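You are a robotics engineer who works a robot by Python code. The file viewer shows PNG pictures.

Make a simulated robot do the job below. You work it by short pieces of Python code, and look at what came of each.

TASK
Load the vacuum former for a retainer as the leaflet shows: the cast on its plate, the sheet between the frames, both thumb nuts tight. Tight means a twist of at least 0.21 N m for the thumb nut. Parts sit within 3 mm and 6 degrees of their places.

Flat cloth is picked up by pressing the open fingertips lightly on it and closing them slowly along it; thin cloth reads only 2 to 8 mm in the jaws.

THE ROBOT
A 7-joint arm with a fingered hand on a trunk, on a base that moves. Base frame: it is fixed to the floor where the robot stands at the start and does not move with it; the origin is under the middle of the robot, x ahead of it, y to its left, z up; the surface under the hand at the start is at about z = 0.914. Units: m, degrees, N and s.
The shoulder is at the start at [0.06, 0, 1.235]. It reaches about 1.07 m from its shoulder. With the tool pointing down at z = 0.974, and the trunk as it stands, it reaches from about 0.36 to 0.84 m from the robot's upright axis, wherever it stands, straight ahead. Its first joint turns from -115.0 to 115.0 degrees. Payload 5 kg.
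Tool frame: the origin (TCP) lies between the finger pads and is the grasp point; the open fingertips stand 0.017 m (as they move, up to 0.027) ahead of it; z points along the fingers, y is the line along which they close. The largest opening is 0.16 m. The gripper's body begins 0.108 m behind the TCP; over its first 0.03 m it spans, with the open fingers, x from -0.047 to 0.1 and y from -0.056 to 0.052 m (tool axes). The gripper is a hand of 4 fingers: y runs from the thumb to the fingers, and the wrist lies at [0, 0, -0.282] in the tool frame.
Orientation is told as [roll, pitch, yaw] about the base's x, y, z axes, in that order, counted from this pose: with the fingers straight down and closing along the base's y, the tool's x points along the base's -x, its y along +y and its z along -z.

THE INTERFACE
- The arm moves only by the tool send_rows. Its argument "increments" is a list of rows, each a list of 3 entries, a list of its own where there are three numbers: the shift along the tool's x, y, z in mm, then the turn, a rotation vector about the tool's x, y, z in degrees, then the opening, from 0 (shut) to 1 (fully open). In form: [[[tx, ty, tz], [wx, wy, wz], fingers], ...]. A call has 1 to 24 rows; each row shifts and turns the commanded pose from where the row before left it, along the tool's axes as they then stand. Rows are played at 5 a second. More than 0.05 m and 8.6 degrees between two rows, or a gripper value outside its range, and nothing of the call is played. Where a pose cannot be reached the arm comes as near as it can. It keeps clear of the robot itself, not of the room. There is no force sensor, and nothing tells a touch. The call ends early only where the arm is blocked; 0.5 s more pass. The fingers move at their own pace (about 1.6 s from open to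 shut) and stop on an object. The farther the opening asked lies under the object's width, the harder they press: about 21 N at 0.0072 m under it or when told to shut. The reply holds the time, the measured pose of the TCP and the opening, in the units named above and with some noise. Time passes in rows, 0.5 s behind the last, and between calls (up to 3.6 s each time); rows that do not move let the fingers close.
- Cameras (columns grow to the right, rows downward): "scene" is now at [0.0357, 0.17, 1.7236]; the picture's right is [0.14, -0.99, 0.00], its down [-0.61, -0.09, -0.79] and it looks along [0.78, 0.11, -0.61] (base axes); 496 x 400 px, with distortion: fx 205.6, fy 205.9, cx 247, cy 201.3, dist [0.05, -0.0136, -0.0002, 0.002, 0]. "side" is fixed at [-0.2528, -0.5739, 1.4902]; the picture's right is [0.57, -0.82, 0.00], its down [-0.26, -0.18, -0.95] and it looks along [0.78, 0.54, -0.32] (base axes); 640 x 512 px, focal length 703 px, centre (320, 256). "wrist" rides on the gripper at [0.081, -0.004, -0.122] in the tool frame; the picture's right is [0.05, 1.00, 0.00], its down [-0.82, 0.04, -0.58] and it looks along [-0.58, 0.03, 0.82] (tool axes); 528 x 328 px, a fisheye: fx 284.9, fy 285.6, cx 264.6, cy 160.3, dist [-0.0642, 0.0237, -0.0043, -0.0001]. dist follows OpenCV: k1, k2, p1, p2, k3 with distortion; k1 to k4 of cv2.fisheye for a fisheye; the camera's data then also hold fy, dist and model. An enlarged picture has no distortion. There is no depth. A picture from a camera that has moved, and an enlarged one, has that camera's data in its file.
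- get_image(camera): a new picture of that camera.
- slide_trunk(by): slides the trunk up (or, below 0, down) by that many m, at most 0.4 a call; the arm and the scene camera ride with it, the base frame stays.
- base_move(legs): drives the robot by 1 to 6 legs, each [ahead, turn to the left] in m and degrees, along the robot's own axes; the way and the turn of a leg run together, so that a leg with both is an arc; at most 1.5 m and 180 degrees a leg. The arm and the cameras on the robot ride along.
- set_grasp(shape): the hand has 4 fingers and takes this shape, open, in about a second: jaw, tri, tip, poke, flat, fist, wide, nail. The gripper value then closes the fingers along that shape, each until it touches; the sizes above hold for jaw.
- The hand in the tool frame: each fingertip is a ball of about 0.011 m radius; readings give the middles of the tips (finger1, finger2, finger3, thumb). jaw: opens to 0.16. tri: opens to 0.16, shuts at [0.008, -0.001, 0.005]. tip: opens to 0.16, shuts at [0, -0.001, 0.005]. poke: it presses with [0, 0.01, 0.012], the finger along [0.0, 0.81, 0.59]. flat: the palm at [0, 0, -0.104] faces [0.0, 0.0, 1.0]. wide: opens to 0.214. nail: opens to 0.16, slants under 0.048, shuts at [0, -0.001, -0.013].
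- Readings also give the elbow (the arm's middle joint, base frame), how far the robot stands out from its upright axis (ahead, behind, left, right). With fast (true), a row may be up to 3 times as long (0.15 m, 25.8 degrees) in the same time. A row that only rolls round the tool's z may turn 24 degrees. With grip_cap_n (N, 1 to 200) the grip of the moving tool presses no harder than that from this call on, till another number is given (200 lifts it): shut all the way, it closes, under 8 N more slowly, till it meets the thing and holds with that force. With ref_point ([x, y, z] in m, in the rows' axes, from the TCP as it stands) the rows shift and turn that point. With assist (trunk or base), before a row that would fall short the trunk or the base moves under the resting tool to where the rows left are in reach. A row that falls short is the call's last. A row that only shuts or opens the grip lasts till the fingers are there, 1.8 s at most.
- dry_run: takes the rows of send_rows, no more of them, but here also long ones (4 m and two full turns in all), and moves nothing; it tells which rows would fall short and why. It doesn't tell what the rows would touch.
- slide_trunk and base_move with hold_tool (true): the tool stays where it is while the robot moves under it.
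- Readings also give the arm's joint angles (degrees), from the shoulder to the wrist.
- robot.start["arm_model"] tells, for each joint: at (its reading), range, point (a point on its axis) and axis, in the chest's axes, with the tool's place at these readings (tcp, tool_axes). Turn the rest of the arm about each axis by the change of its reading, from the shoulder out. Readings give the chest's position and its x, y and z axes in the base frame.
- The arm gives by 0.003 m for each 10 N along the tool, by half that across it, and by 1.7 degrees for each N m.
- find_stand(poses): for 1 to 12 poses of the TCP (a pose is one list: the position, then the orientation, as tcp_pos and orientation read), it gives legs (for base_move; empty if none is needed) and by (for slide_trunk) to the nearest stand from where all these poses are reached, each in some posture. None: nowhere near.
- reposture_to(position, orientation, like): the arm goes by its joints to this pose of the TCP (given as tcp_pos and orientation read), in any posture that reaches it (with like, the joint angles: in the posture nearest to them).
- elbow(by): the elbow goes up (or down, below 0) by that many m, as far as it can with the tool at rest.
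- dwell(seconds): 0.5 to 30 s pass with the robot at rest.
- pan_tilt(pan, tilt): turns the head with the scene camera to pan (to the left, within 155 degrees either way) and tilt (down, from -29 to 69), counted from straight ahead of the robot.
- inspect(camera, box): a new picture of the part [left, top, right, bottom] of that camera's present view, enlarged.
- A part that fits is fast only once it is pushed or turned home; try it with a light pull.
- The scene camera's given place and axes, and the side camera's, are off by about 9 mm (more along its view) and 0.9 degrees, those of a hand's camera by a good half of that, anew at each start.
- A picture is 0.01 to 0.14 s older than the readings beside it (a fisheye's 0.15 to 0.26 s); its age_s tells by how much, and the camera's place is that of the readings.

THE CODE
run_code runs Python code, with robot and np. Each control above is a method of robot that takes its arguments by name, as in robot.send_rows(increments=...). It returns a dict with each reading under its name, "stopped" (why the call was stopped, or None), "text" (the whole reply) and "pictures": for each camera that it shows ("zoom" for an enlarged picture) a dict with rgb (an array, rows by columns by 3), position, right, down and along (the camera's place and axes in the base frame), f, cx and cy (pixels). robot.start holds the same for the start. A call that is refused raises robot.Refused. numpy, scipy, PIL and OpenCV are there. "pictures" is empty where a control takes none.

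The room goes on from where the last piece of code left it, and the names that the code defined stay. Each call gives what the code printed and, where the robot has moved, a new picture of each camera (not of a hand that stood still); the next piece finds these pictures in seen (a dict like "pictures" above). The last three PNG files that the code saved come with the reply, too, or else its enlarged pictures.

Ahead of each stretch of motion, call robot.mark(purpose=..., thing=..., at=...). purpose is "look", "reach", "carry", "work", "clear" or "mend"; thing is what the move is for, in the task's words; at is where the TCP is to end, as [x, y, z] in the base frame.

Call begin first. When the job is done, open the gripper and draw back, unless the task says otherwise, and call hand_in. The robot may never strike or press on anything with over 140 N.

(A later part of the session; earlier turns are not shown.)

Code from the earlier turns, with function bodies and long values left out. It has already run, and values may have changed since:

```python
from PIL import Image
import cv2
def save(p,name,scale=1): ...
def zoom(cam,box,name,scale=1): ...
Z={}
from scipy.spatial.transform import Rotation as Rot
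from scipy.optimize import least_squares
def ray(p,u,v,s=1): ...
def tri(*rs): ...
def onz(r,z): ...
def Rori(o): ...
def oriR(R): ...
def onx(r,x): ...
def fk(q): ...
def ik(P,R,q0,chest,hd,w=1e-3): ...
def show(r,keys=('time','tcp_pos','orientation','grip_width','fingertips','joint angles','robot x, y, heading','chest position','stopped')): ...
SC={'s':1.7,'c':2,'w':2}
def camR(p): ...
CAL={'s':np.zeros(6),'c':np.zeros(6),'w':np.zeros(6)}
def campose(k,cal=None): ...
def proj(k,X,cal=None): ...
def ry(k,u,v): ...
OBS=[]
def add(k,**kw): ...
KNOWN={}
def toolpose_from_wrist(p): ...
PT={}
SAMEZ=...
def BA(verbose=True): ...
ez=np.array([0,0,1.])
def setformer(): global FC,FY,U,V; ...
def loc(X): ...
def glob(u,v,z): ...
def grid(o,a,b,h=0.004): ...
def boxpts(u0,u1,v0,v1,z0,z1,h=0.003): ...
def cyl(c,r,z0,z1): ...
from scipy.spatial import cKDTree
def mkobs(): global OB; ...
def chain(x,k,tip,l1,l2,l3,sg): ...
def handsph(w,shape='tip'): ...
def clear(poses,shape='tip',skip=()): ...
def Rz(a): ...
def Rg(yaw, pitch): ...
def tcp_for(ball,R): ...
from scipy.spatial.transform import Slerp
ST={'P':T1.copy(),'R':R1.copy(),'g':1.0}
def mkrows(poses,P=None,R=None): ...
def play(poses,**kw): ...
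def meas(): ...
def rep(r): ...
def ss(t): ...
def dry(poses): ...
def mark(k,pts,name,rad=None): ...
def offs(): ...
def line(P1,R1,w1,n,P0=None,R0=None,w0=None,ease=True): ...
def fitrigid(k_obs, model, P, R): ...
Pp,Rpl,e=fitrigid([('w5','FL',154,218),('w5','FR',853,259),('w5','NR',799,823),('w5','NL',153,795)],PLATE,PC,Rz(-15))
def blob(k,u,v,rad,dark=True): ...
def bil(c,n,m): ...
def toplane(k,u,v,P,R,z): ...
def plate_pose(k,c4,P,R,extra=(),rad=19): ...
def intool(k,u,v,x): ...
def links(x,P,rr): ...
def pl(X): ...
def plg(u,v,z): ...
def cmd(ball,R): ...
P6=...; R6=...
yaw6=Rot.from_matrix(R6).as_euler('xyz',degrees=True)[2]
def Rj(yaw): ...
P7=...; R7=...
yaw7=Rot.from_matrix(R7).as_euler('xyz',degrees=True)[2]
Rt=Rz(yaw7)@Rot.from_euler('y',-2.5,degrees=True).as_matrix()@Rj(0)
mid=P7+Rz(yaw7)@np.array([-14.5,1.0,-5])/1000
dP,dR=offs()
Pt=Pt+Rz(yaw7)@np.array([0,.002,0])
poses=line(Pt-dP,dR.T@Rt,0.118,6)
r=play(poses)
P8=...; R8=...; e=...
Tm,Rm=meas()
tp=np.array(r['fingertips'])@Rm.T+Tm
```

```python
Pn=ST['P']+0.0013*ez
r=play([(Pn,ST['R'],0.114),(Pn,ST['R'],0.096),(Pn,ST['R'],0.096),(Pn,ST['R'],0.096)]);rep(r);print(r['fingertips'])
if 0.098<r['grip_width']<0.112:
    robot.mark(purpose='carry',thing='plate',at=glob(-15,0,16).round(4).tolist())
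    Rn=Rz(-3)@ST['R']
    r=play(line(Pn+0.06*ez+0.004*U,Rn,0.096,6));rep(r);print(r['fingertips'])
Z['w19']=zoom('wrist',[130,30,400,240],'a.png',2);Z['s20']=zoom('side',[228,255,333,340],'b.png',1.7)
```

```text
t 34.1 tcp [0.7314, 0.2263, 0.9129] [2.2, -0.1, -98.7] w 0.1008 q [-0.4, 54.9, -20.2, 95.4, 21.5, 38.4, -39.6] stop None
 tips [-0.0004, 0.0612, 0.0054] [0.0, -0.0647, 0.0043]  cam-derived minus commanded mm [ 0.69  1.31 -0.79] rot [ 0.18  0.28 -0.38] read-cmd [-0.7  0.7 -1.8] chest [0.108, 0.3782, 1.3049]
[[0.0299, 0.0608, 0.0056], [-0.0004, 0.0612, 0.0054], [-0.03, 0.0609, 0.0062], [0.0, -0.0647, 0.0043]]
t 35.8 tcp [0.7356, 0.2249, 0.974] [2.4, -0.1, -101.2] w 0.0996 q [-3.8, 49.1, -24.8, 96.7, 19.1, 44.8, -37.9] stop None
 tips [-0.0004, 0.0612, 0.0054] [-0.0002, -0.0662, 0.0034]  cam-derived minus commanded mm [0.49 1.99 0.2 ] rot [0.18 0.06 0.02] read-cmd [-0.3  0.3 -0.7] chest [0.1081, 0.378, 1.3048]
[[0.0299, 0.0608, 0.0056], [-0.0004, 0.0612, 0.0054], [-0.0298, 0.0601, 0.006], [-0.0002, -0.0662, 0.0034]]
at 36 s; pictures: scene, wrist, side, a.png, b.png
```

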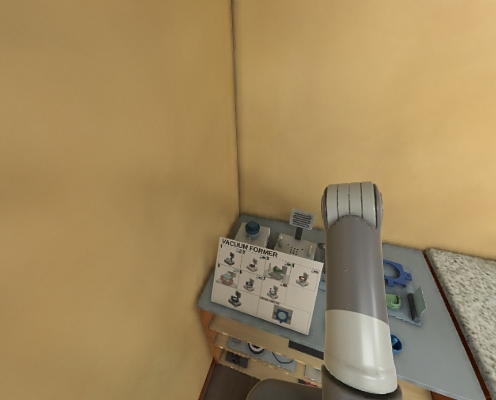

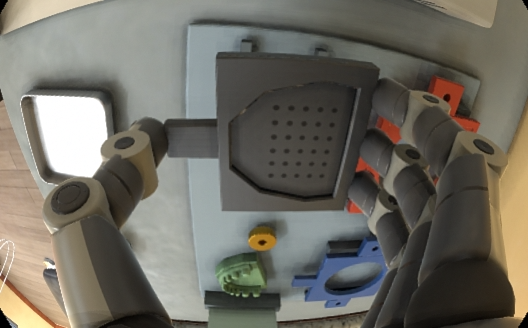

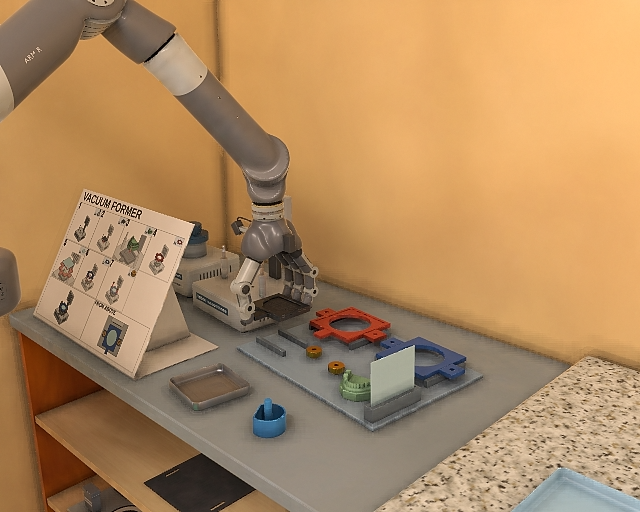

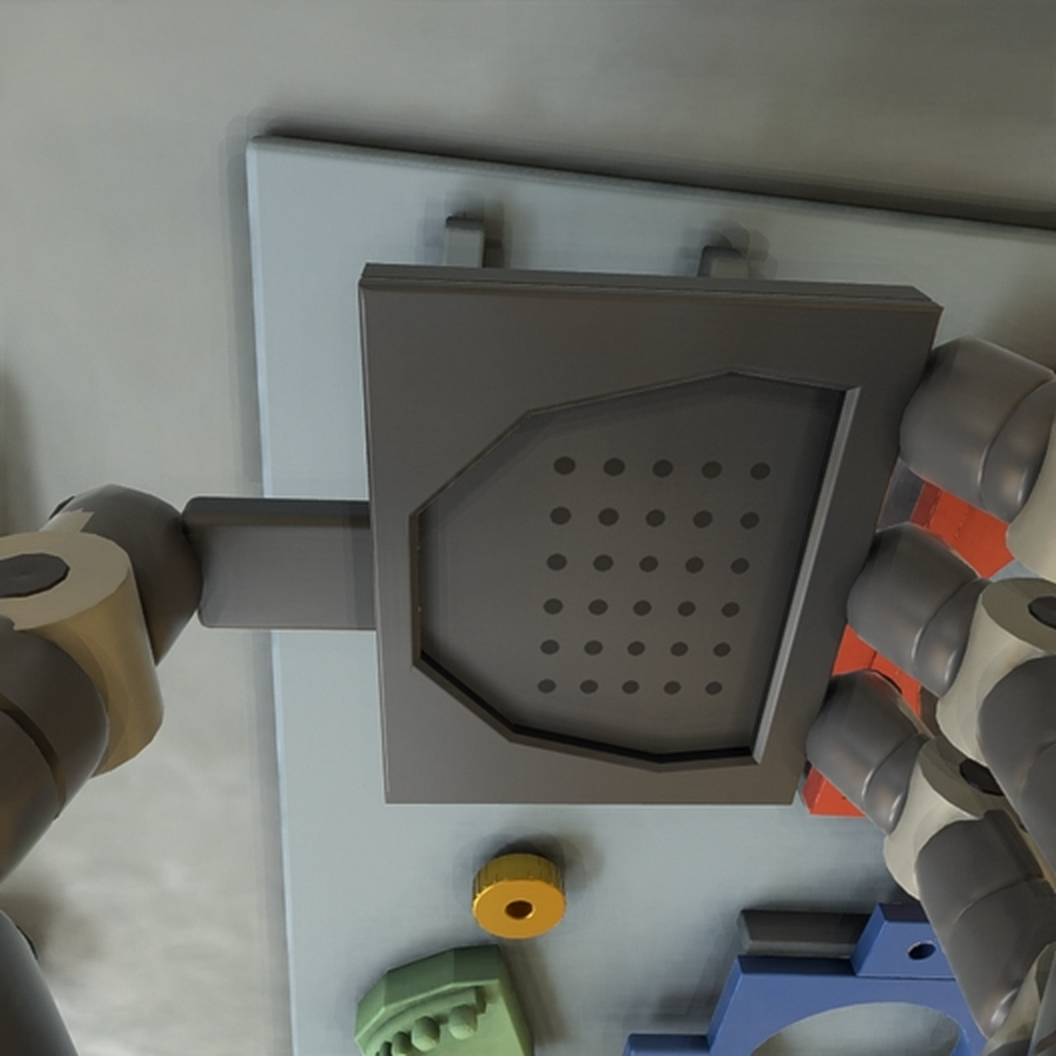

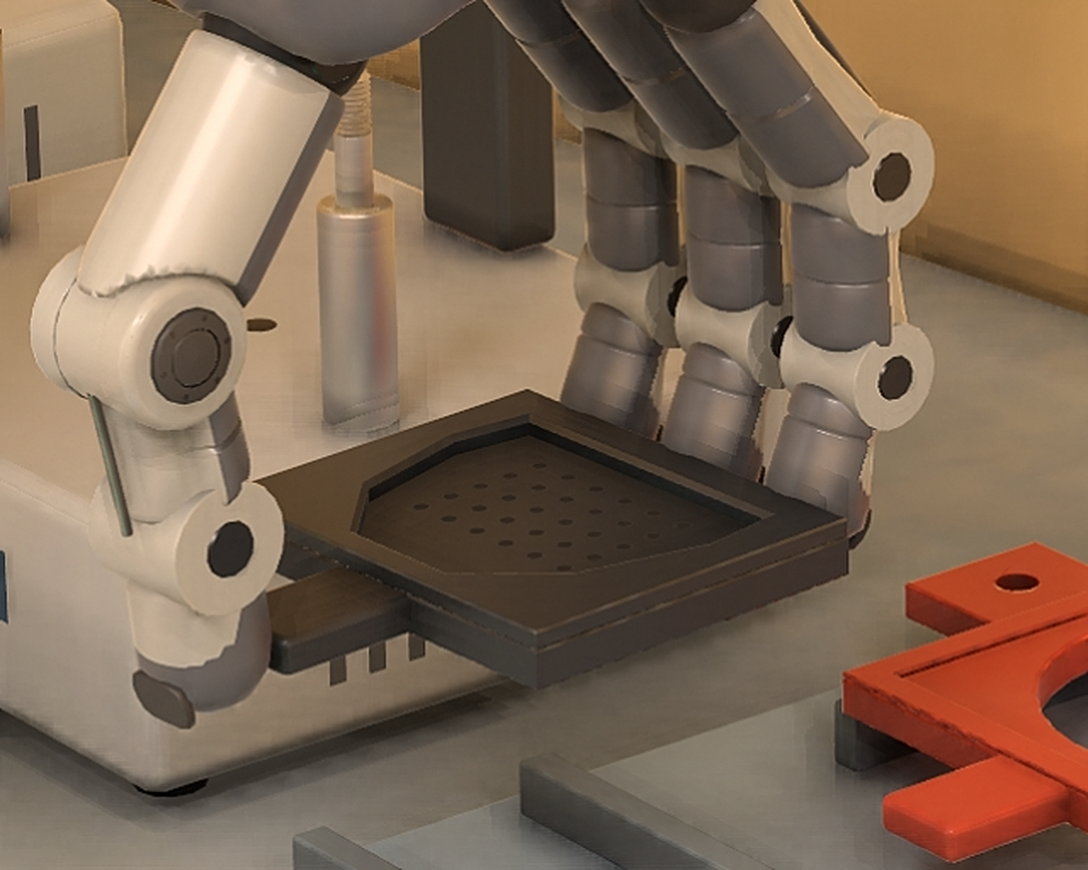

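```python
views={'w5':([(346,380),(649,397),(339,600),(634,615)],[(154,218),(853,259),(799,823),(153,795)],19,Pp,Rpl),
'w16':([(367,319),(673,333),(366,542),(662,552)],[(166,151),(877,188),(831,758),(177,743)],19,P6,R6),
'w17':([(700,229),(677,409),(550,228),(545,409)],[(825,98),(747,507),(423,507),(396,96)],13,P7,R7),
'w18':([(739,433),(695,616),(574,428),(555,613)],[(895,297),(760,715),(418,711),(406,275)],13,P8,R8),
'w19':([(760,470),(713,687),(565,465),(546,686)],[(942,308),(791,804),(385,803),(360,289)],15,P8+0.06*ez,R8)}
DD={k:{ij:blob(k,*p,v[2]) for ij,p in bil(v[0],6,5).items()} for k,v in views.items()}
def pmodel(m):
    M={'FL':(m[0],47,0),'FR':(m[0],-47,0),'NR':(-m[0],-47,0),'NL':(-m[0],47,0)}
    for i in range(6):
        for j in range(5): M[(i,j)]=(m[1]-j*m[2],(2.5-i)*m[3],m[4])
    return M
def f(x):
    M=pmodel(x[:5]*1000);res=[]
    for n,(k,v) in enumerate(views.items()):
        y=x[5+6*n:11+6*n];R=Rot.from_rotvec(y[3:]).as_matrix()@v[4];P=v[3]+y[:3]
        names=['FL','FR','NR','NL']+list(DD[k]);uv=np.array(v[1]+list(DD[k].values()))
        res.append((proj(k,P+np.array([M[a] for a in names])@R.T/1000)-uv).ravel())
    return np.concatenate(res)
s=least_squares(f,np.r_[np.array([39,20,7.55,8.5,-4])/1000,np.zeros(30)],x_scale=.001);print(s.x[:5]*1000,np.abs(s.fun).max(),s.fun.std())
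PLATE=pmodel(s.x[:5]*1000)
P9,R9,e=plate_pose('w19',views['w19'][0],P8+0.06*ez,R8,list(zip(['FL','FR','NR','NL'],*zip(*views['w19'][1]))),15)
Tm,Rm=meas();print(P9,Rot.from_matrix(R9).as_euler('xyz',degrees=True),e);print((np.array(r['fingertips'])@Rm.T+Tm-P9)@R9*1000)
INH=(Rm.T@(P9-Tm),Rm.T@R9)
for p in [(892,176),(895,377)]:
    o,d=ry('s20',*p);o=Rm.T@(o-Tm);d=Rm.T@d;print(o+d*(-.0435-o[0])/d[0])
def mkobs2():
    mkobs()
    OB['heater']=cKDTree(np.vstack([boxpts(77,97,-57,57,97,201),boxpts(72,77,-43,43,110,188),boxpts(82,97,-14,14,0,97)]))
    OB['former']=cKDTree(boxpts(-76,95,-102,100,-55,0,.003))
mkobs2()
def tool_for(Ppart,Rpart): 
    R=Rpart@INH[1].T;return Ppart-R@INH[0],R
RF=Rz(FY)
from scipy.interpolate import PchipInterpolator
def spline(pts,n,ease=True):
    pts=np.array(pts,float);d=np.r_[0,np.cumsum(np.linalg.norm(np.diff(pts,axis=0),axis=1))];fI=PchipInterpolator(d/d[-1],pts)
    t=np.arange(1,n+1)/n
    if ease: t=0.35*t+0.65*ss(t) if ease==1 else ss(t)
    return fI(t),t
dP,dR=offs()
Pe,Re=tool_for(glob(0,0,12+10),RF);print(loc(Pe),loc(ST['P']))
le=loc(Pe)
pts,t=spline([loc(ST['P']),[-52,-170,85],[-42,-125,112],[-36,-70,116],[-32,-18,108],[le[0]-13,le[1],70],[le[0]-7,le[1],38],le],20)
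Rs=Slerp([0,1],Rot.from_matrix([ST['R'],dR.T@Re]))
poses=[(glob(*p)-dP*tt,Rs(min(1,tt*2)).as_matrix(),0.096) for p,tt in zip(pts,t)]
print(clear([(p,R,.104) for p,R,w in poses],'jaw'))
def partclear(poses,pts,keys=('posts','heater','former','leaflet')):
    return {k:min((round(OB[k].query(P+(INH[0]+pts@INH[1].T)@R.T)[0].min()*1000,1),i) for i,(P,R,w) in enumerate(poses)) for k in keys}
platepts=np.vstack([grid(np.array([-.039,-.047,z]),np.array([.078,0,0]),np.array([0,.094,0]),.003) for z in(0,-.012)])
print(partclear(poses,platepts));dry(poses)
```

```text
[39.0164 19.938   7.5248  8.4606 -3.2906] 2.2433325507614654 0.31381149881657056
[0.7479 0.222  0.9746] [  0.1482  -0.1075 -11.4639] 2.243332851411992
[[ 48.7464  32.232   -2.9734]
 [ 49.1978   1.9337  -2.6634]
 [ 48.1796 -27.4703  -3.2138]
 [-78.184    1.8745  -5.6066]]
[-0.0435  0.0722 -0.0599]
[-0.0435  0.071  -0.0191]
[-12.1662   2.2227  22.3577] [ -61.2264 -199.1007   31.7089]
{'leaflet': (np.float64(40.4), 6, (0, -75, -61)), 'heater': (np.float64(7.9), 19, (-30, 72, -60)), 'posts': (np.float64(27.5), 8, (30, 62, 6)), 'former': (np.float64(4.1), 19, (0, -64, 4)), 'sheet': (np.float64(280.8), 0, (-30, 60, -17))}
{'posts': (np.float64(14.5), 13), 'heater': (np.float64(42.9), 19), 'former': (np.float64(9.7), 19), 'leaflet': (np.float64(73.2), 0)}
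max step 22.531179640666842 0.4969895069314844 20
every row is in reach
fingertips at the last pose, as now bent (base frame): [[0.903, 0.416, 0.962], [0.895, 0.387, 0.962], [0.886, 0.358, 0.962], [0.773, 0.42, 0.958]]
at 36 s; pictures: scene, wrist, side
```

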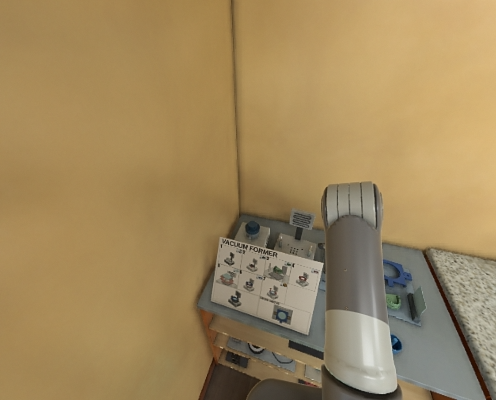

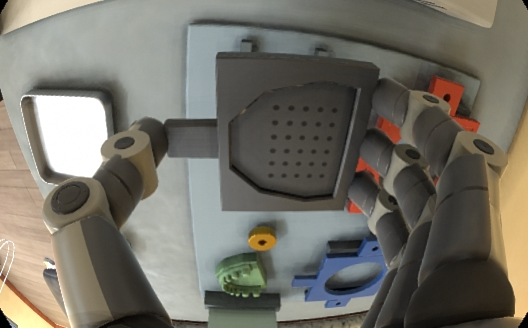

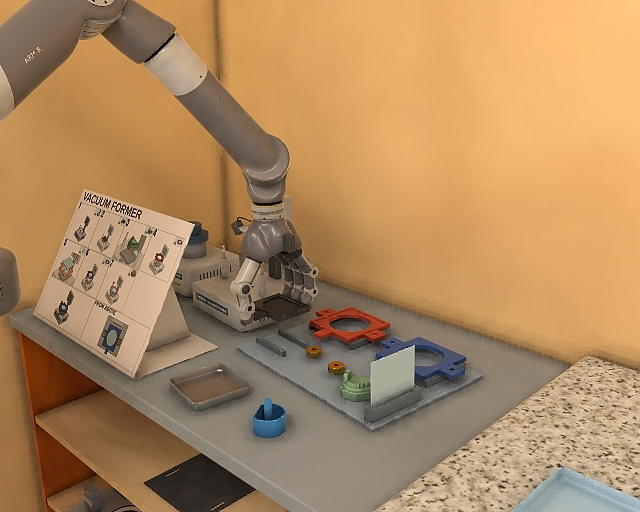

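```python
Z['s21']=zoom('side',[105,215,160,275],'a.png',1.7)
Z['c10']=zoom('scene',[265,258,300,292],'b.png',2)
im=Image.fromarray(Z['s21']['rgb']);print(im.size)
```

```text
(640, 512)
at 36 s; pictures: a.png, b.png
```

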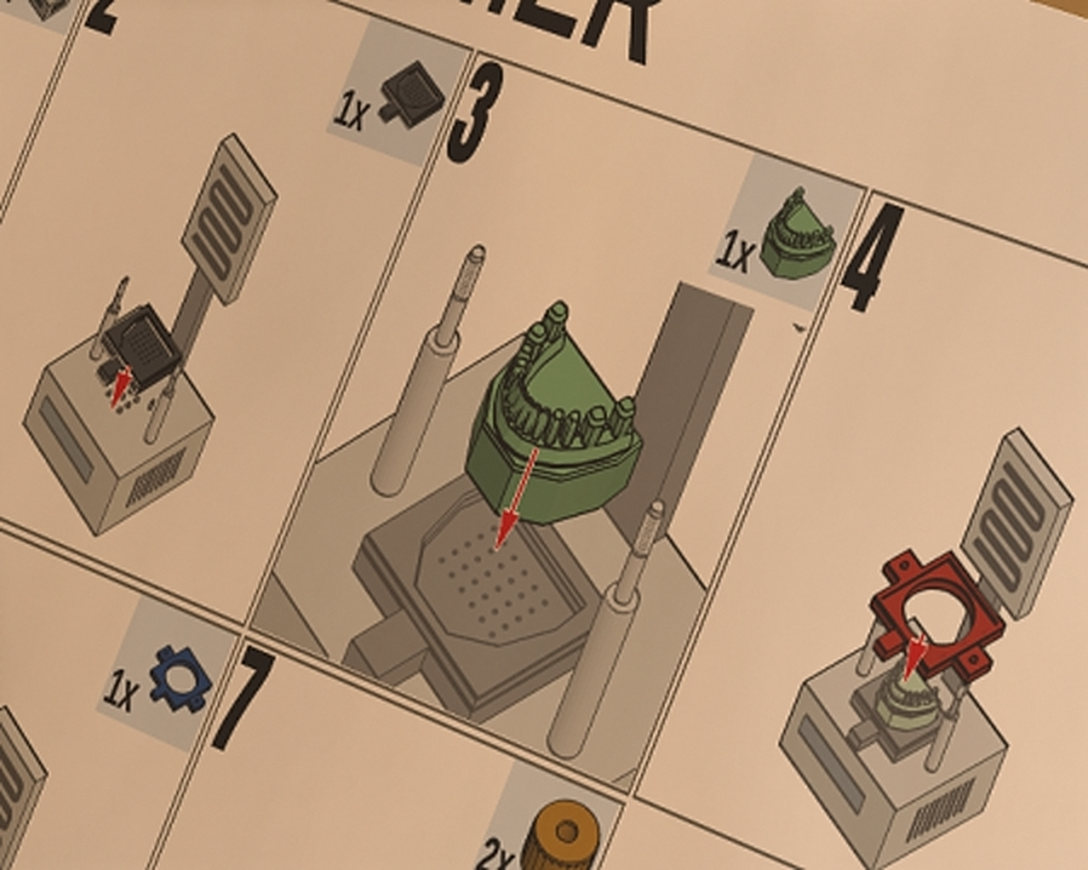

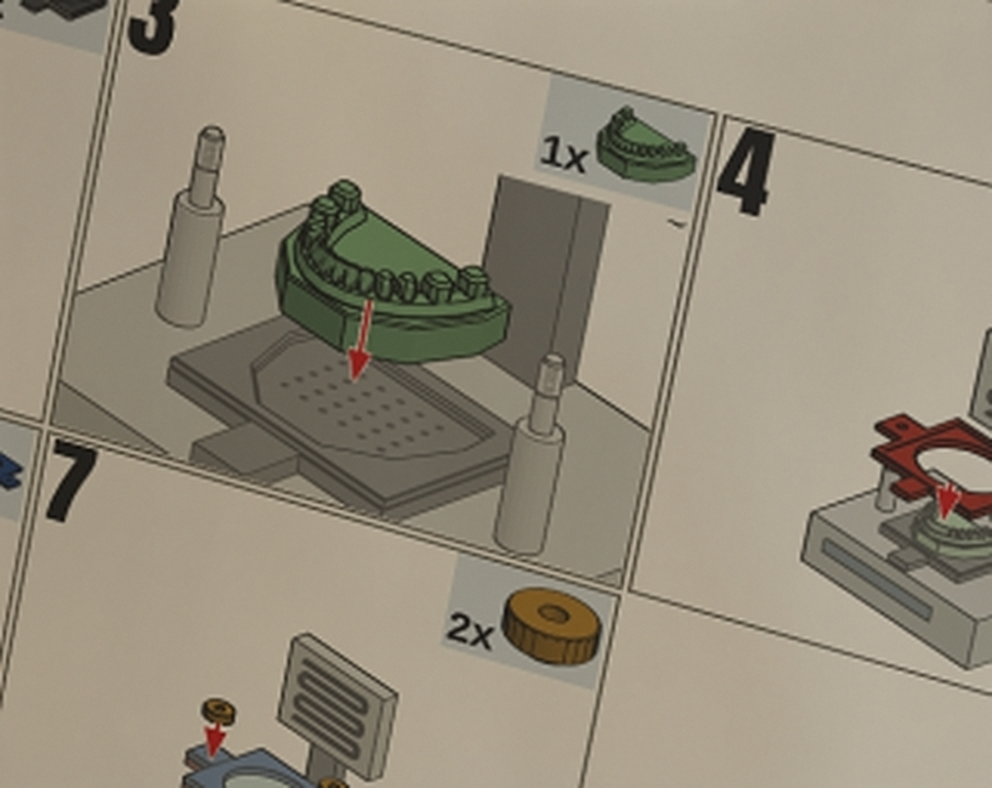

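```python
fix=[((0,74,77),(477,250)),((0,74,47),(445,341)),((0,74,0),(387,480)),((0,-74,77),(657,506)),((0,-74,47),(622,597)),((0,-74,0),(565,742))]
mov=[((-39,47,12),(365,539)),((-39,-47,12),(481,697)),((-39,47,0),(354,570)),((-10.2,-21.2,8.7),(492,634)),((20,-21.2,8.7),(545,602)),((-10.2,21.2,8.7),(442,561)),((20,21.2,8.7),(493,529))]
def f(x):
    M=np.r_[x[:8],x[8:11]*1e-3,1].reshape(3,4);res=[]
    for X,uv in fix+[((a+x[11],b+x[12],c),uv) for (a,b,c),uv in mov]:
        h=M@np.r_[X,1];res+=list(h[:2]/h[2]-uv)
    return np.r_[res,x[8:11]*2]
s=least_squares(f,np.r_[1.7,-1.2,1.2,476,-1,-1.8,-3,611,0,0,0,0,0]);print(s.x[11:],s.fun.round(1))
```

```text
[-1.5669 -0.5784] [ 1.2  0.5 -2.2 -0.9 -0.1  1.3  0.1  0.2 -0.2  0.2  1.1 -1.3  2.4 -2.8 -2.   1.1 -0.7  1.9  0.8  0.2 -0.2  0.9 -0.3 -0.6 -0.  -0.8 -0.8  0.1  0.2]
at 36 s; pictures: none, as the robot has not moved
```

```python
acc=[robot.inspect(camera='side',box=[100,212,190,284])['pictures']['zoom'] for i in range(1)]
ims=[robot.inspect(camera='side',box=[105,215,160,275])['pictures']['zoom']['rgb'].astype(float) for i in range(4)]
im=np.mean(ims,0)
src=np.float32([(478,53),(866,189),(624,793),(245,630)])/1.7-0.5
H=cv2.getPerspectiveTransform(src,np.float32([(0,0),(1200,0),(1200,1500),(0,1500)])-np.float32([0,400]))
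rect=cv2.warpPerspective(im,H,(1200,1110),flags=cv2.INTER_CUBIC)
g=np.clip((rect.mean(2)-40)*255/140,0,255).astype(np.uint8)
Image.fromarray(g).save('a.png')
```

```text
at 36 s; pictures: a.png
```

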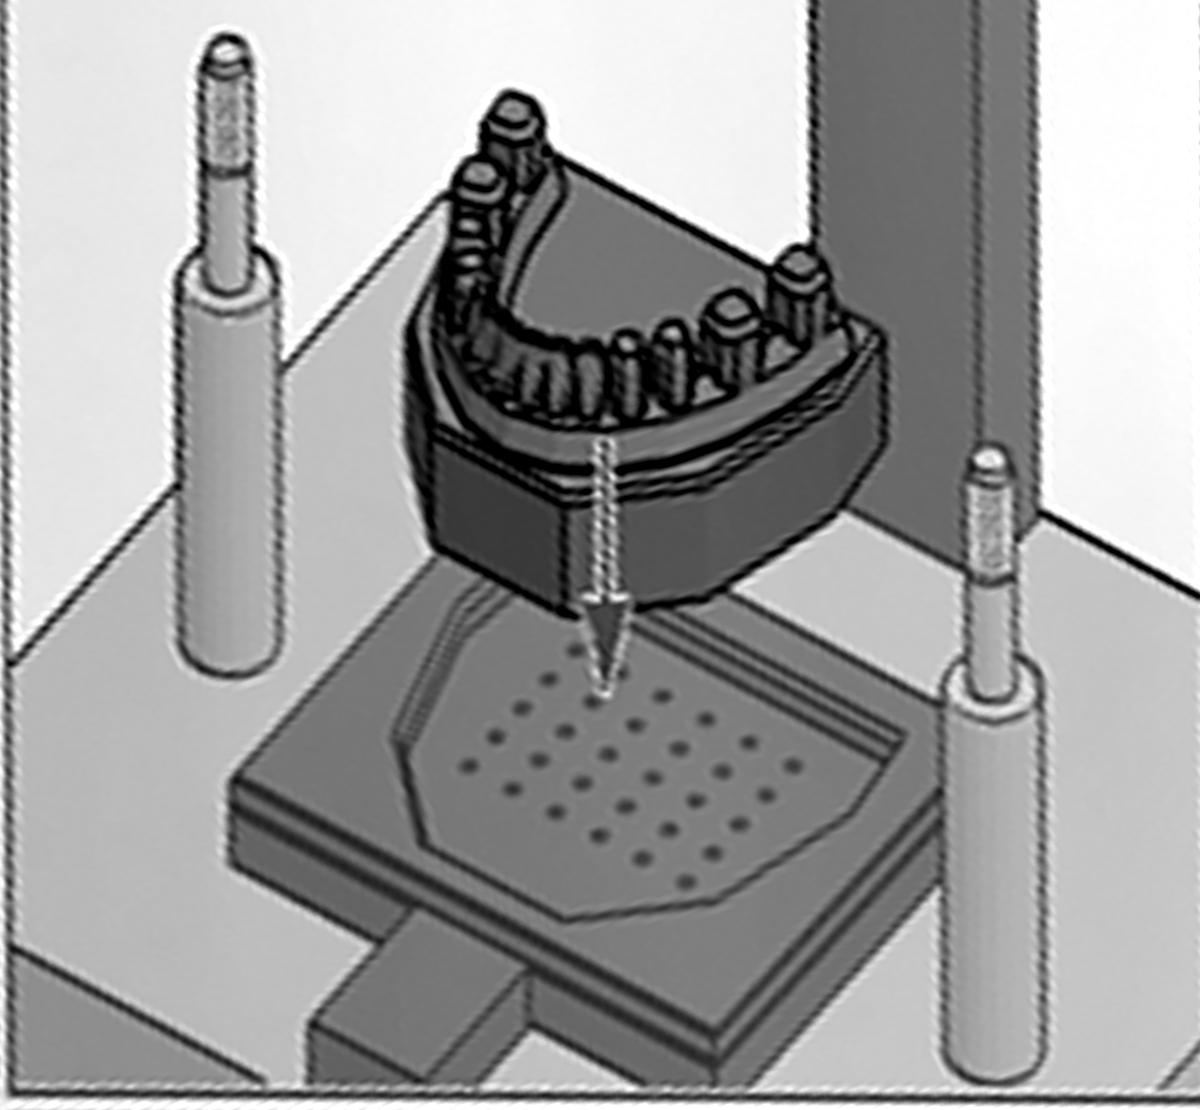

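```python
robot.mark(purpose='carry',thing='plate',at=(Pe-0.008*ez).round(4).tolist())
r=play(poses);rep(r);print(r['fingertips'])
Z['w20']=zoom('wrist',[120,0,410,290],'a.png',2);Z['s22']=zoom('side',[190,230,295,315],'b.png',1.7)
```

```text
t 40.8 tcp [0.837, 0.4024, 0.9651] [2.4, 0.0, -105.1] w 0.0996 q [-19.5, 59.5, -26.8, 77.0, 15.3, 56.2, -15.6] stop None
 tips [-0.0004, 0.0612, 0.0054] [-0.0002, -0.0662, 0.0034]  cam-derived minus commanded mm [0.71 0.   0.71] rot [ 0.32 -0.14  0.03] read-cmd [ 1.4 -1.6 -0.1] chest [0.1075, 0.3779, 1.3037]
[[0.0299, 0.0608, 0.0056], [-0.0004, 0.0612, 0.0054], [-0.0298, 0.0601, 0.006], [-0.0002, -0.0662, 0.0034]]
at 41 s; pictures: scene, wrist, side, a.png, b.png
```

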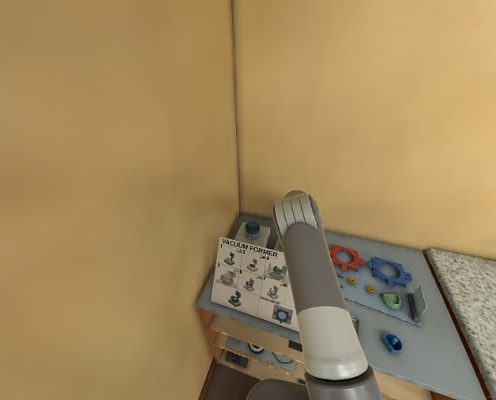

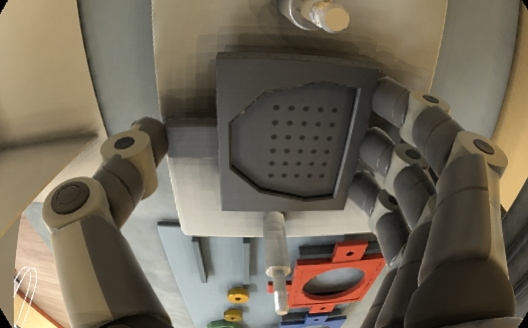

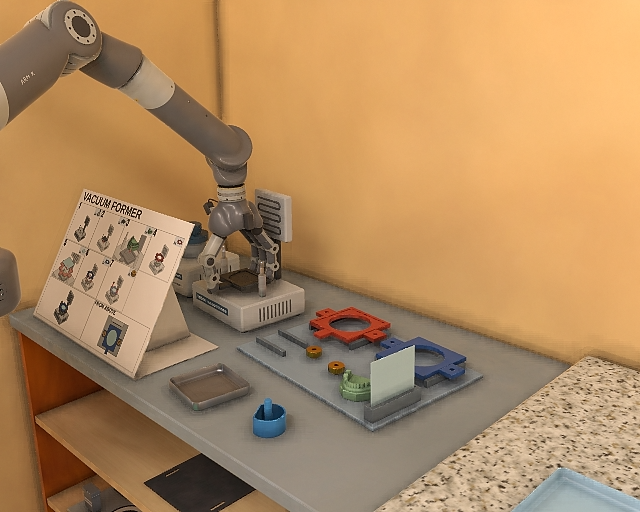

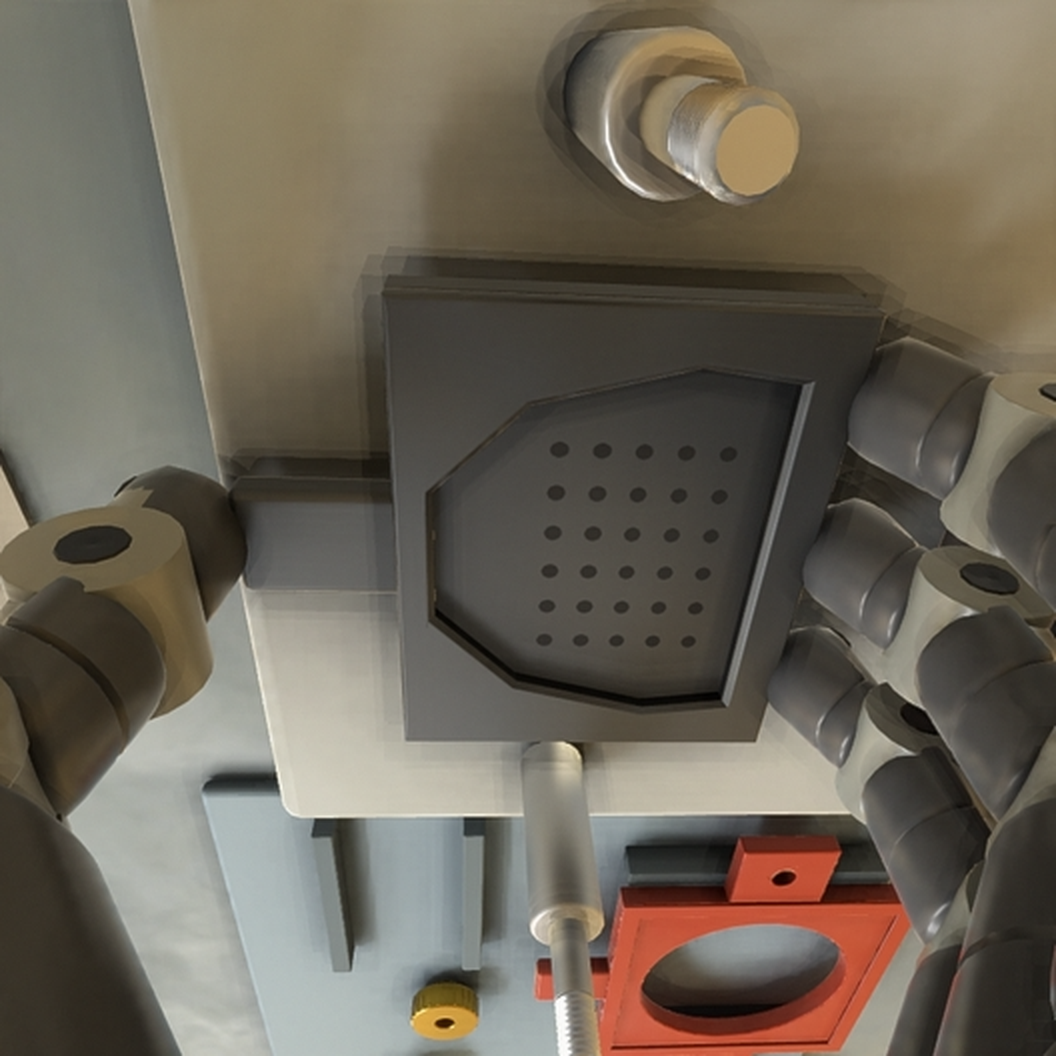

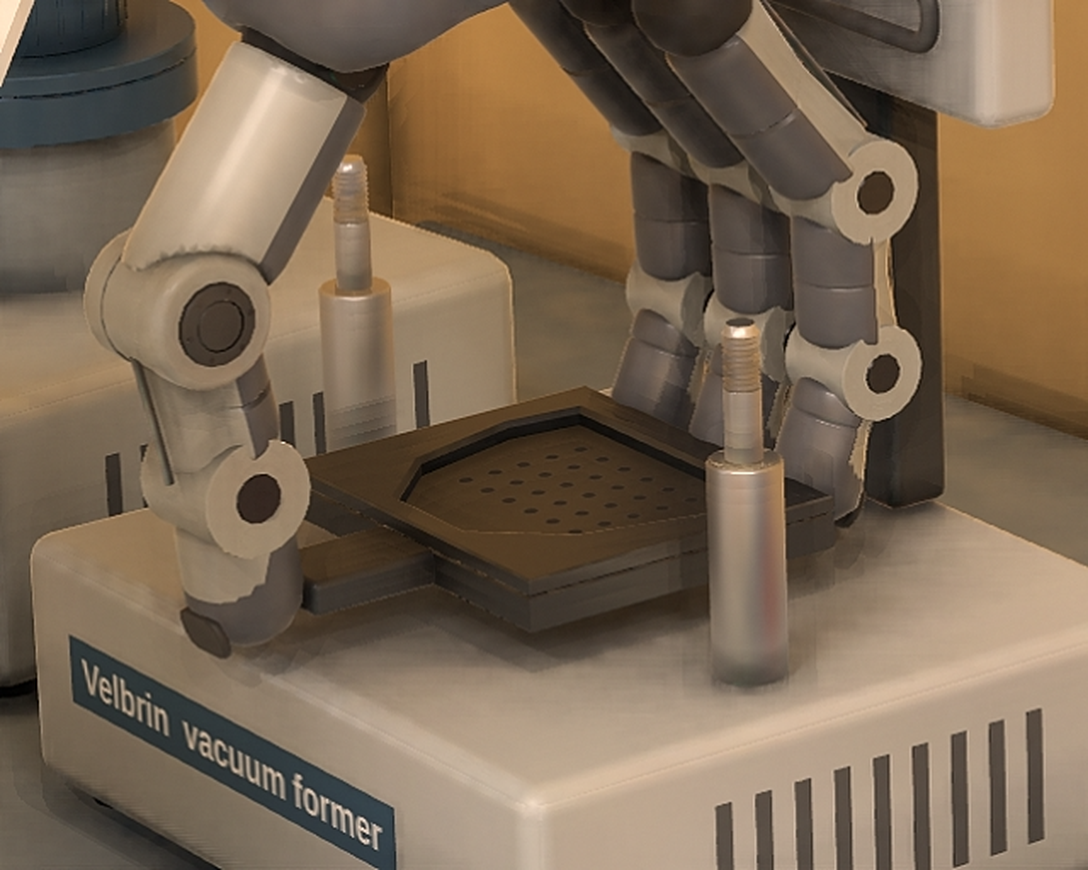

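```python
Z['w21']=zoom('wrist',[220,205,340,325],'a.png',2)
Z['w22']=zoom('wrist',[270,0,360,60],'b.png',2)
Z['s23']=zoom('side',[212,255,272,303],'c.png',1.7)
```

```text
at 41 s; pictures: a.png, b.png, c.png
```

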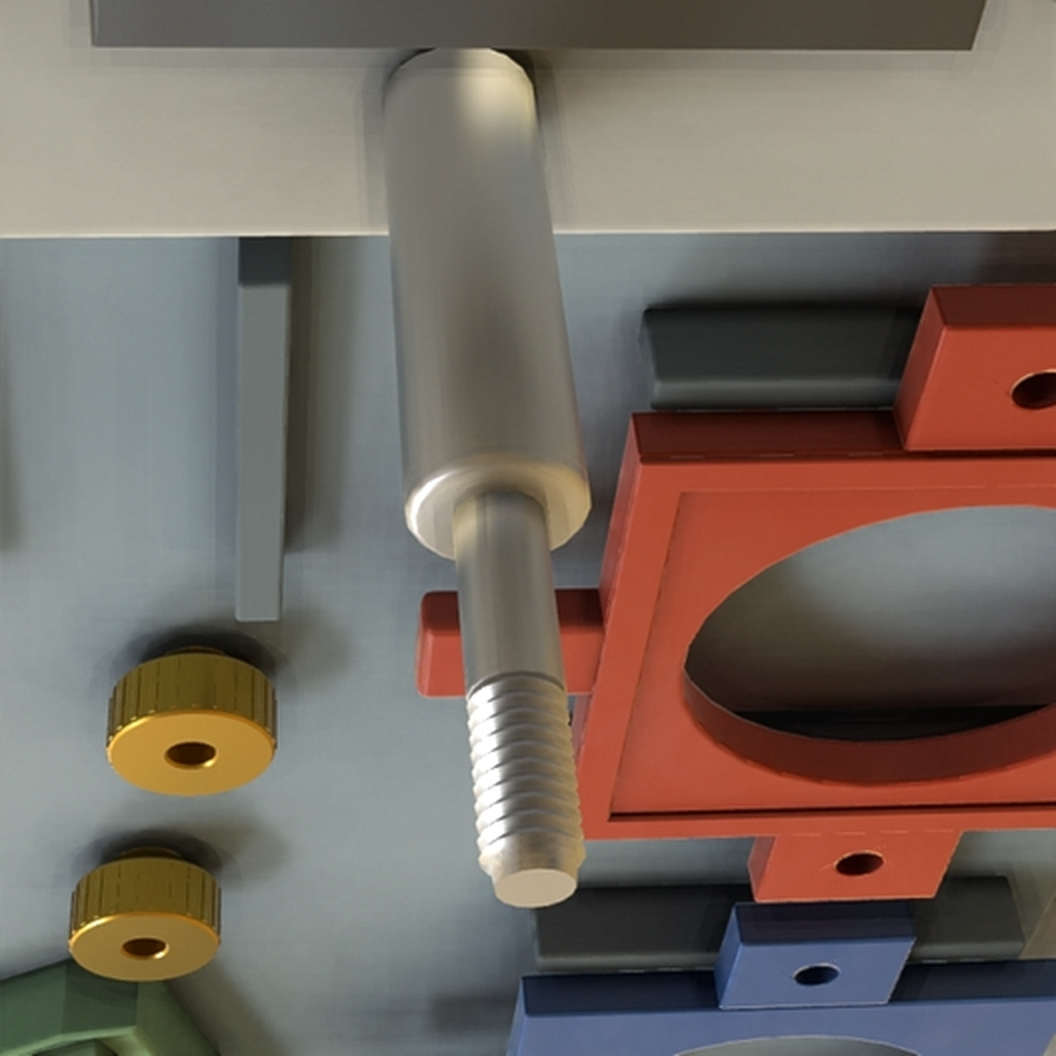

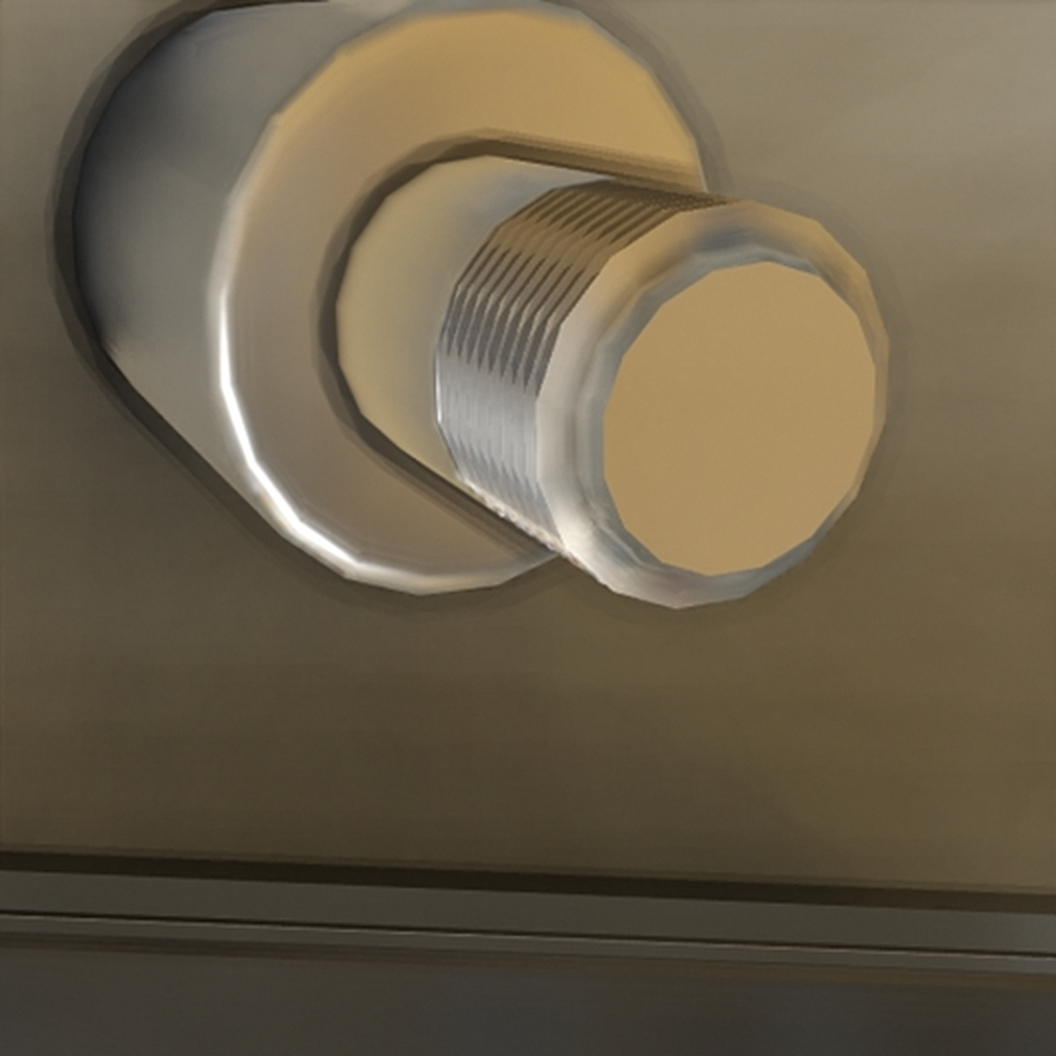

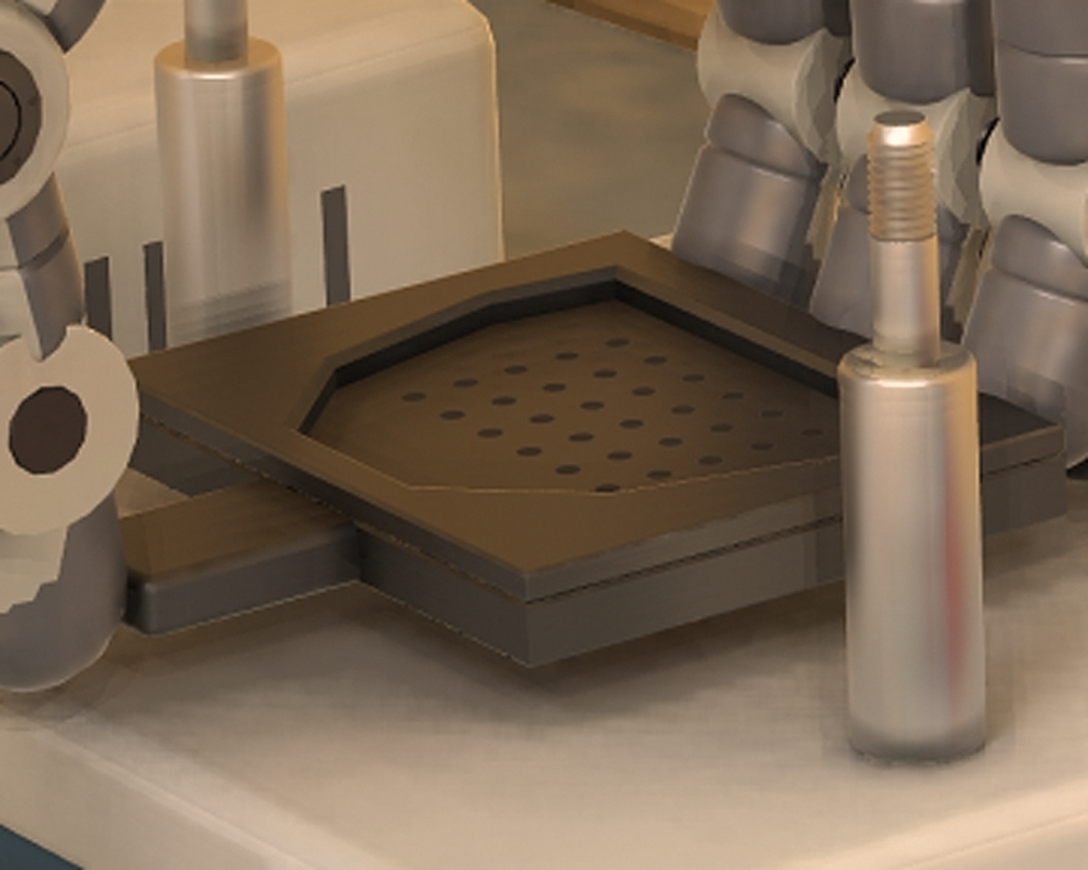

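```python
PERR={}
def pkey(k): return (k[0],)+tuple(np.round(Z[k]['position'],4))
def campose(k,cal=None):
    p=Z[k];c=cal[k[0]] if cal else CAL[k[0]]+PERR.get(pkey(k),0);R=camR(p)
    return np.array(p['position'])+R@c[:3], R@Rot.from_rotvec(c[3:]).as_matrix()
from scipy.sparse import lil_matrix
def BA(verbose=True):
    cnt={}
    for o in OBS: cnt[o[0]]=cnt.get(o[0],0)+1
    names=sorted(n for n in cnt if cnt[n]>1 and n not in KNOWN)
    for n in names:
        if n not in PT: PT[n]=tri(*[ry(k,u,v) for m,k,u,v in OBS if m==n])[0]
    ob=[o for o in OBS if o[0] in names or o[0] in KNOWN]
    ks=sorted({o[1] for o in ob}); idx={n:i for i,n in enumerate(names)}
    grp={k:[o for o in ob if o[1]==k] for k in ks}
    pk=sorted({pkey(k) for k in ks if k[0]!='s'}); pid={k:pk.index(pkey(k)) for k in ks if k[0]!='s'}
    RK={k:camR(Z[k]) for k in ks};UV={k:np.array([o[2:4] for o in grp[k]],float) for k in ks}
    allk=list(KNOWN);KX=np.array([KNOWN[n] for n in allk]);GI={k:np.array([idx[o[0]] if o[0] in idx else len(names)+allk.index(o[0]) for o in grp[k]]) for k in ks}
    W={k:np.array([[0.3] if o[0] in KNOWN else [1] for o in grp[k]])/(1.5*max(1,Z[k]['f']/1500) if k[0]=='w' else 1.5) for k in ks}
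    def un(x): return {'s':x[:6],'c':x[6:12],'w':x[12:18]},x[18:18+3*len(names)].reshape(-1,3),x[18+3*len(names):].reshape(-1,6)
    def f(x,ret=False):
        cal,P,E=un(x);res=[];lab=[];PA=np.vstack([P,KX])
        for k in ks:
            c=cal[k[0]]+(E[pid[k]] if k in pid else 0);p=Z[k]
            y=(PA[GI[k]]-p['position']-RK[k]@c[:3])@(RK[k]@cv2.Rodrigues(c[3:])[0])
            e=(y[:,:2]/y[:,2:]*p['f']+[p['cx'],p['cy']])*SC[k[0]]-UV[k]
            res.append((e*W[k]).ravel())
            if ret: lab+=[(o[0],k,ee) for o,ee in zip(grp[k],e)]
        if ret: return lab
        for c,s in (('s',1),('c',1),('w',.6)): res.append(cal[c]/np.array([.006,.006,.009,.011,.011,.011])/s)
        res.append((E/np.array([.0005]*3+[.002]*3)).ravel())
        for g in SAMEZ:
            z=np.array([P[idx[n],2] for n in g if n in idx]);res.append((z-z.mean())/.0003)
        for a,b in VERT: res.append((P[idx[a],:2]-P[idx[b],:2])/.0001)
        return np.concatenate(res)
    x0=np.r_[CAL['s'],CAL['c'],CAL['w'],np.array([PT[n] for n in names]).ravel(),np.concatenate([PERR.get(p,np.zeros(6)) for p in pk])]
    s=least_squares(f,x0,loss='soft_l1',f_scale=1.5,x_scale=0.001,max_nfev=30);cal,P,E=un(s.x)
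    CAL.update({k:v.copy() for k,v in cal.items()});PT.update({n:P[i].copy() for n,i in idx.items()});PERR.update({p:E[i].copy() for i,p in enumerate(pk)})
    lab=f(s.x,True)
    if verbose:
        for c in CAL: print(c,CAL[c][:3]*1000,np.degrees(CAL[c][3:]))
        print('rms',np.sqrt(np.mean([l[2]@l[2] for l in lab])),[(a,b,e.round(1)) for a,b,e in lab if np.linalg.norm(e)>3.5 and a not in KNOWN])
        print('pose errs',(E*1000).round(1).tolist())
VERT=[('postL','shL'),('postR','shR'),('postR','baseR')]
add('w21',postR=(535,887),shR=(499,515),baseR=(461,88),nut1=(191,755),nut2=(146,947),redHR=(859,863),bluHL=(815,974),redHL=(1040,389),redNL=(641,463),redNR=(583,838))
add('w22',postL=(739,419),shL=(466,300));add('s23',postR=(901,119),shR=(907,361),shL=(218,56),baseR=(916,745))
BA();setformer();mkobs2()
print(FC,FY,[loc(PT[n]).round(1) for n in('postL','postR','shL','shR','baseR','pinL','pinR','hMM')])
Tm,Rm=meas()
c4=[(728,454),(688,641),(559,449),(544,640)];ex=[('FL',884,313),('FR',755,742),('NR',407,740),('NL',383,294)]
Pw,Rw,e=plate_pose('w20',c4,Tm+Rm@INH[0],Rm@INH[1],ex,14);print('wrist',loc(Pw),Rot.from_matrix(Rz(FY).T@Rw).as_euler('xyz',degrees=True),e)
sob=[('s23','FL',624,231),('s23','NR',526,573),('s23','FR',1063,427),('s23',(0,4),414,397),('s23',(0,0),617,343),('s23',(4,4),568,469),('s23',(2,2),592,405)]
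print([ (proj('s23',Pw+Rw@np.array(PLATE[n])/1000)-[u,v]).round(1) for k,n,u,v in sob])
```

```text
s [ 2.4148 -4.0953 -0.8542] [ 0.33   -0.3498  0.0295]
c [  6.487   -3.613  -14.4025] [-0.4635 -0.4744 -0.0522]
w [-2.6434  4.3186  0.5467] [0.2309 0.0657 0.3413]
rms 2.316761626609645 [('plNL', 'c2', array([ 0.9, -3.8])), ('baseR', 's1', array([0.9, 4.4])), ('bluNL', 'w17', array([3.6, 1.3])), ('redNR', 'w21', array([-14.2,  -0.3]))]
pose errs [[0.0, -0.1, -0.0, 0.1, -0.1, -0.0], [0.0, 0.1, -0.0, -0.3, -0.1, 0.0], [-0.0, 0.1, 0.1, 0.3, 0.5, -0.6], [-0.0, -0.4, -0.1, 0.2, -1.1, 2.3], [-0.1, 0.2, 0.1, 0.4, -2.0, 6.5], [-0.4, 1.5, -0.8, 0.3, 8.0, -5.4], [0.5, -0.9, 0.6, -0.9, -0.5, -0.9]]
[0.8451 0.3992 0.9443] -15.081691236620541 [array([-0. , 73.9, 77.2]), array([  0. , -73.9,  77.2]), array([ 0. , 74. , 47.4]), array([ -0. , -74. ,  47.6]), array([  0. , -73.8,  -0.7]), array([25.7, 35.7,  6.3]), array([ 26.2, -36.1,   6. ]), array([-0. ,  0.1,  0. ])]
wrist [ 4.06    0.4157 19.8862] [-0.1971 -0.2008 -0.0938] 1.4310264562552675
[array([ 8.7, 12.9]), array([ 7.1, 14. ]), array([9.3, 9.8]), array([ 5.7, 11.4]), array([ 6.8, 11. ]), array([ 6.9, 11.7]), array([ 7.7, 11.5])]
at 41 s; pictures: none, as the robot has not moved
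```

```python
OBS[:]=[o for o in OBS if not(o[0]=='redNR' and o[1]=='w21')]
BA(False);setformer();mkobs2()
print('plate size in BA',[np.linalg.norm(PT[a]-PT[b]).round(4) for a,b in(('plFL','plFR'),('plNL','plNR'),('plFL','plNL'),('plFR','plNR'))],[np.linalg.norm(PT[a]-PT[b]).round(4) for a,b in(('redHL','redHR'),('bluHL','bluHR'),('postL','postR'),('redFL','redFR'),('redFL','redNL'),('bluFL','bluFR'))])
def fitS(k_obs,model,P,R,scale=True):
    def f(x):
        Rx=Rot.from_rotvec(x[3:6]).as_matrix()@R
        return np.r_[np.concatenate([proj(k,P+x[:3]+(1+x[6])*Rx@np.array(model[n])/1000)-[u,v] for k,n,u,v in k_obs]),x[6]*(1 if scale else 1e6)]
    s=least_squares(f,np.zeros(7),x_scale=.001);return P+s.x[:3],Rot.from_rotvec(s.x[3:6]).as_matrix()@R,1+s.x[6],s.fun
d={ij:blob('w20',*p,14) for ij,p in bil(c4,6,5).items()}
wob=[('w20',ij,*d[ij]) for ij in d]+[('w20',)+e for e in ex]
Pw,Rw,sc,res=fitS(wob+sob,PLATE,Pw,Rw);print(loc(Pw),Rot.from_matrix(Rz(FY).T@Rw).as_euler('xyz',degrees=True),sc,res[-23:].round(1))
```

```text
plate size in BA [np.float64(0.0935), np.float64(0.0939), np.float64(0.0778), np.float64(0.0776)] [np.float64(0.1481), np.float64(0.1481), np.float64(0.1478), np.float64(0.1174), np.float64(0.1176), np.float64(0.1175)]
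[ 3.7616  1.2789 21.2533] [ 0.0469 -0.1408 -0.0703] 0.9909359070023794 [ 1.8  1.   0.9 -0.3 -1.   0.7 -0.8  0.5  1.7  1.7  1.3  1.1 -1.5 -0.7  0.6 -1.1 -0.1 -0.7  0.5 -0.7  1.  -0.6 -0. ]
at 41 s; pictures: none, as the robot has not moved
```

```python
for n in list(PLATE): PLATE[n]=tuple(np.array(PLATE[n])*0.993)
Pn=ST['P']-0.0038*U-0.0011*V-0.0015*ez
r=play(line(Pn,ST['R'],0.096,3)+[(Pn,ST['R'],0.096)]);rep(r)
def track(k0,k1,u,v,h=24,sr=90,guess=None):
    s=SC[k0[0]];a=cv2.cvtColor(Z[k0]['rgb'],cv2.COLOR_RGB2GRAY).astype(np.float32);b=cv2.cvtColor(Z[k1]['rgb'],cv2.COLOR_RGB2GRAY).astype(np.float32)
    hh=int(h/s);T=cv2.getRectSubPix(a,(2*hh+1,2*hh+1),(u/s-.5,v/s-.5));g=(u,v) if guess is None else guess;n=int(sr/s)
    S=cv2.getRectSubPix(b,(2*(hh+n)+1,)*2,(g[0]/s-.5,g[1]/s-.5));M=cv2.matchTemplate(S,T,cv2.TM_CCOEFF_NORMED);j,i=np.unravel_index(M[1:-1,1:-1].argmax(),M[1:-1,1:-1].shape);j+=1;i+=1
    q=lambda a,b,c:0.5*(a-c)/(a-2*b+c)
    return g[0]+(i-n+q(*M[j,i-1:i+2]))*s,g[1]+(j-n+q(*M[j-1:j+2,i]))*s,M[j,i]
Z['w23']=zoom('wrist',[120,0,410,290],'a.png',2);Z['w24']=zoom('wrist',[220,205,340,325],'b.png',2);Z['s24']=zoom('side',[212,255,272,303],'c.png',1.7)
print([np.round(track('s23','s24',u,v,40,45),1) for k,n,u,v in sob[:3]],np.round(track('w20','w23',756,150,50),1),np.round(track('w21','w24',535,887,50),1),np.round(track('w20','w23',559,449,20,20),1))
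```

```text
t 41.6 tcp [0.8329, 0.4037, 0.9637] [2.4, -0.1, -105.0] w 0.0996 q [-19.6, 59.1, -26.7, 78.1, 15.6, 55.4, -15.6] stop None
 tips [-0.0004, 0.0612, 0.0054] [-0.0002, -0.0662, 0.0034]  cam-derived minus commanded mm [-0.25  1.08  1.54] rot [ 0.23 -0.13  0.03] read-cmd [ 1.2 -0.2  0. ] chest [0.1076, 0.3779, 1.3037]
[array([605.1, 249.7,   0.9]), array([507.4, 593.8,   1. ]), array([1043.1,  447.3,    0.9])] [788.7 137.3   0.9] [565.6 889.    1. ] [559.  449.1   1. ]
at 42 s; pictures: scene, wrist, side, a.png, b.png, c.png
```

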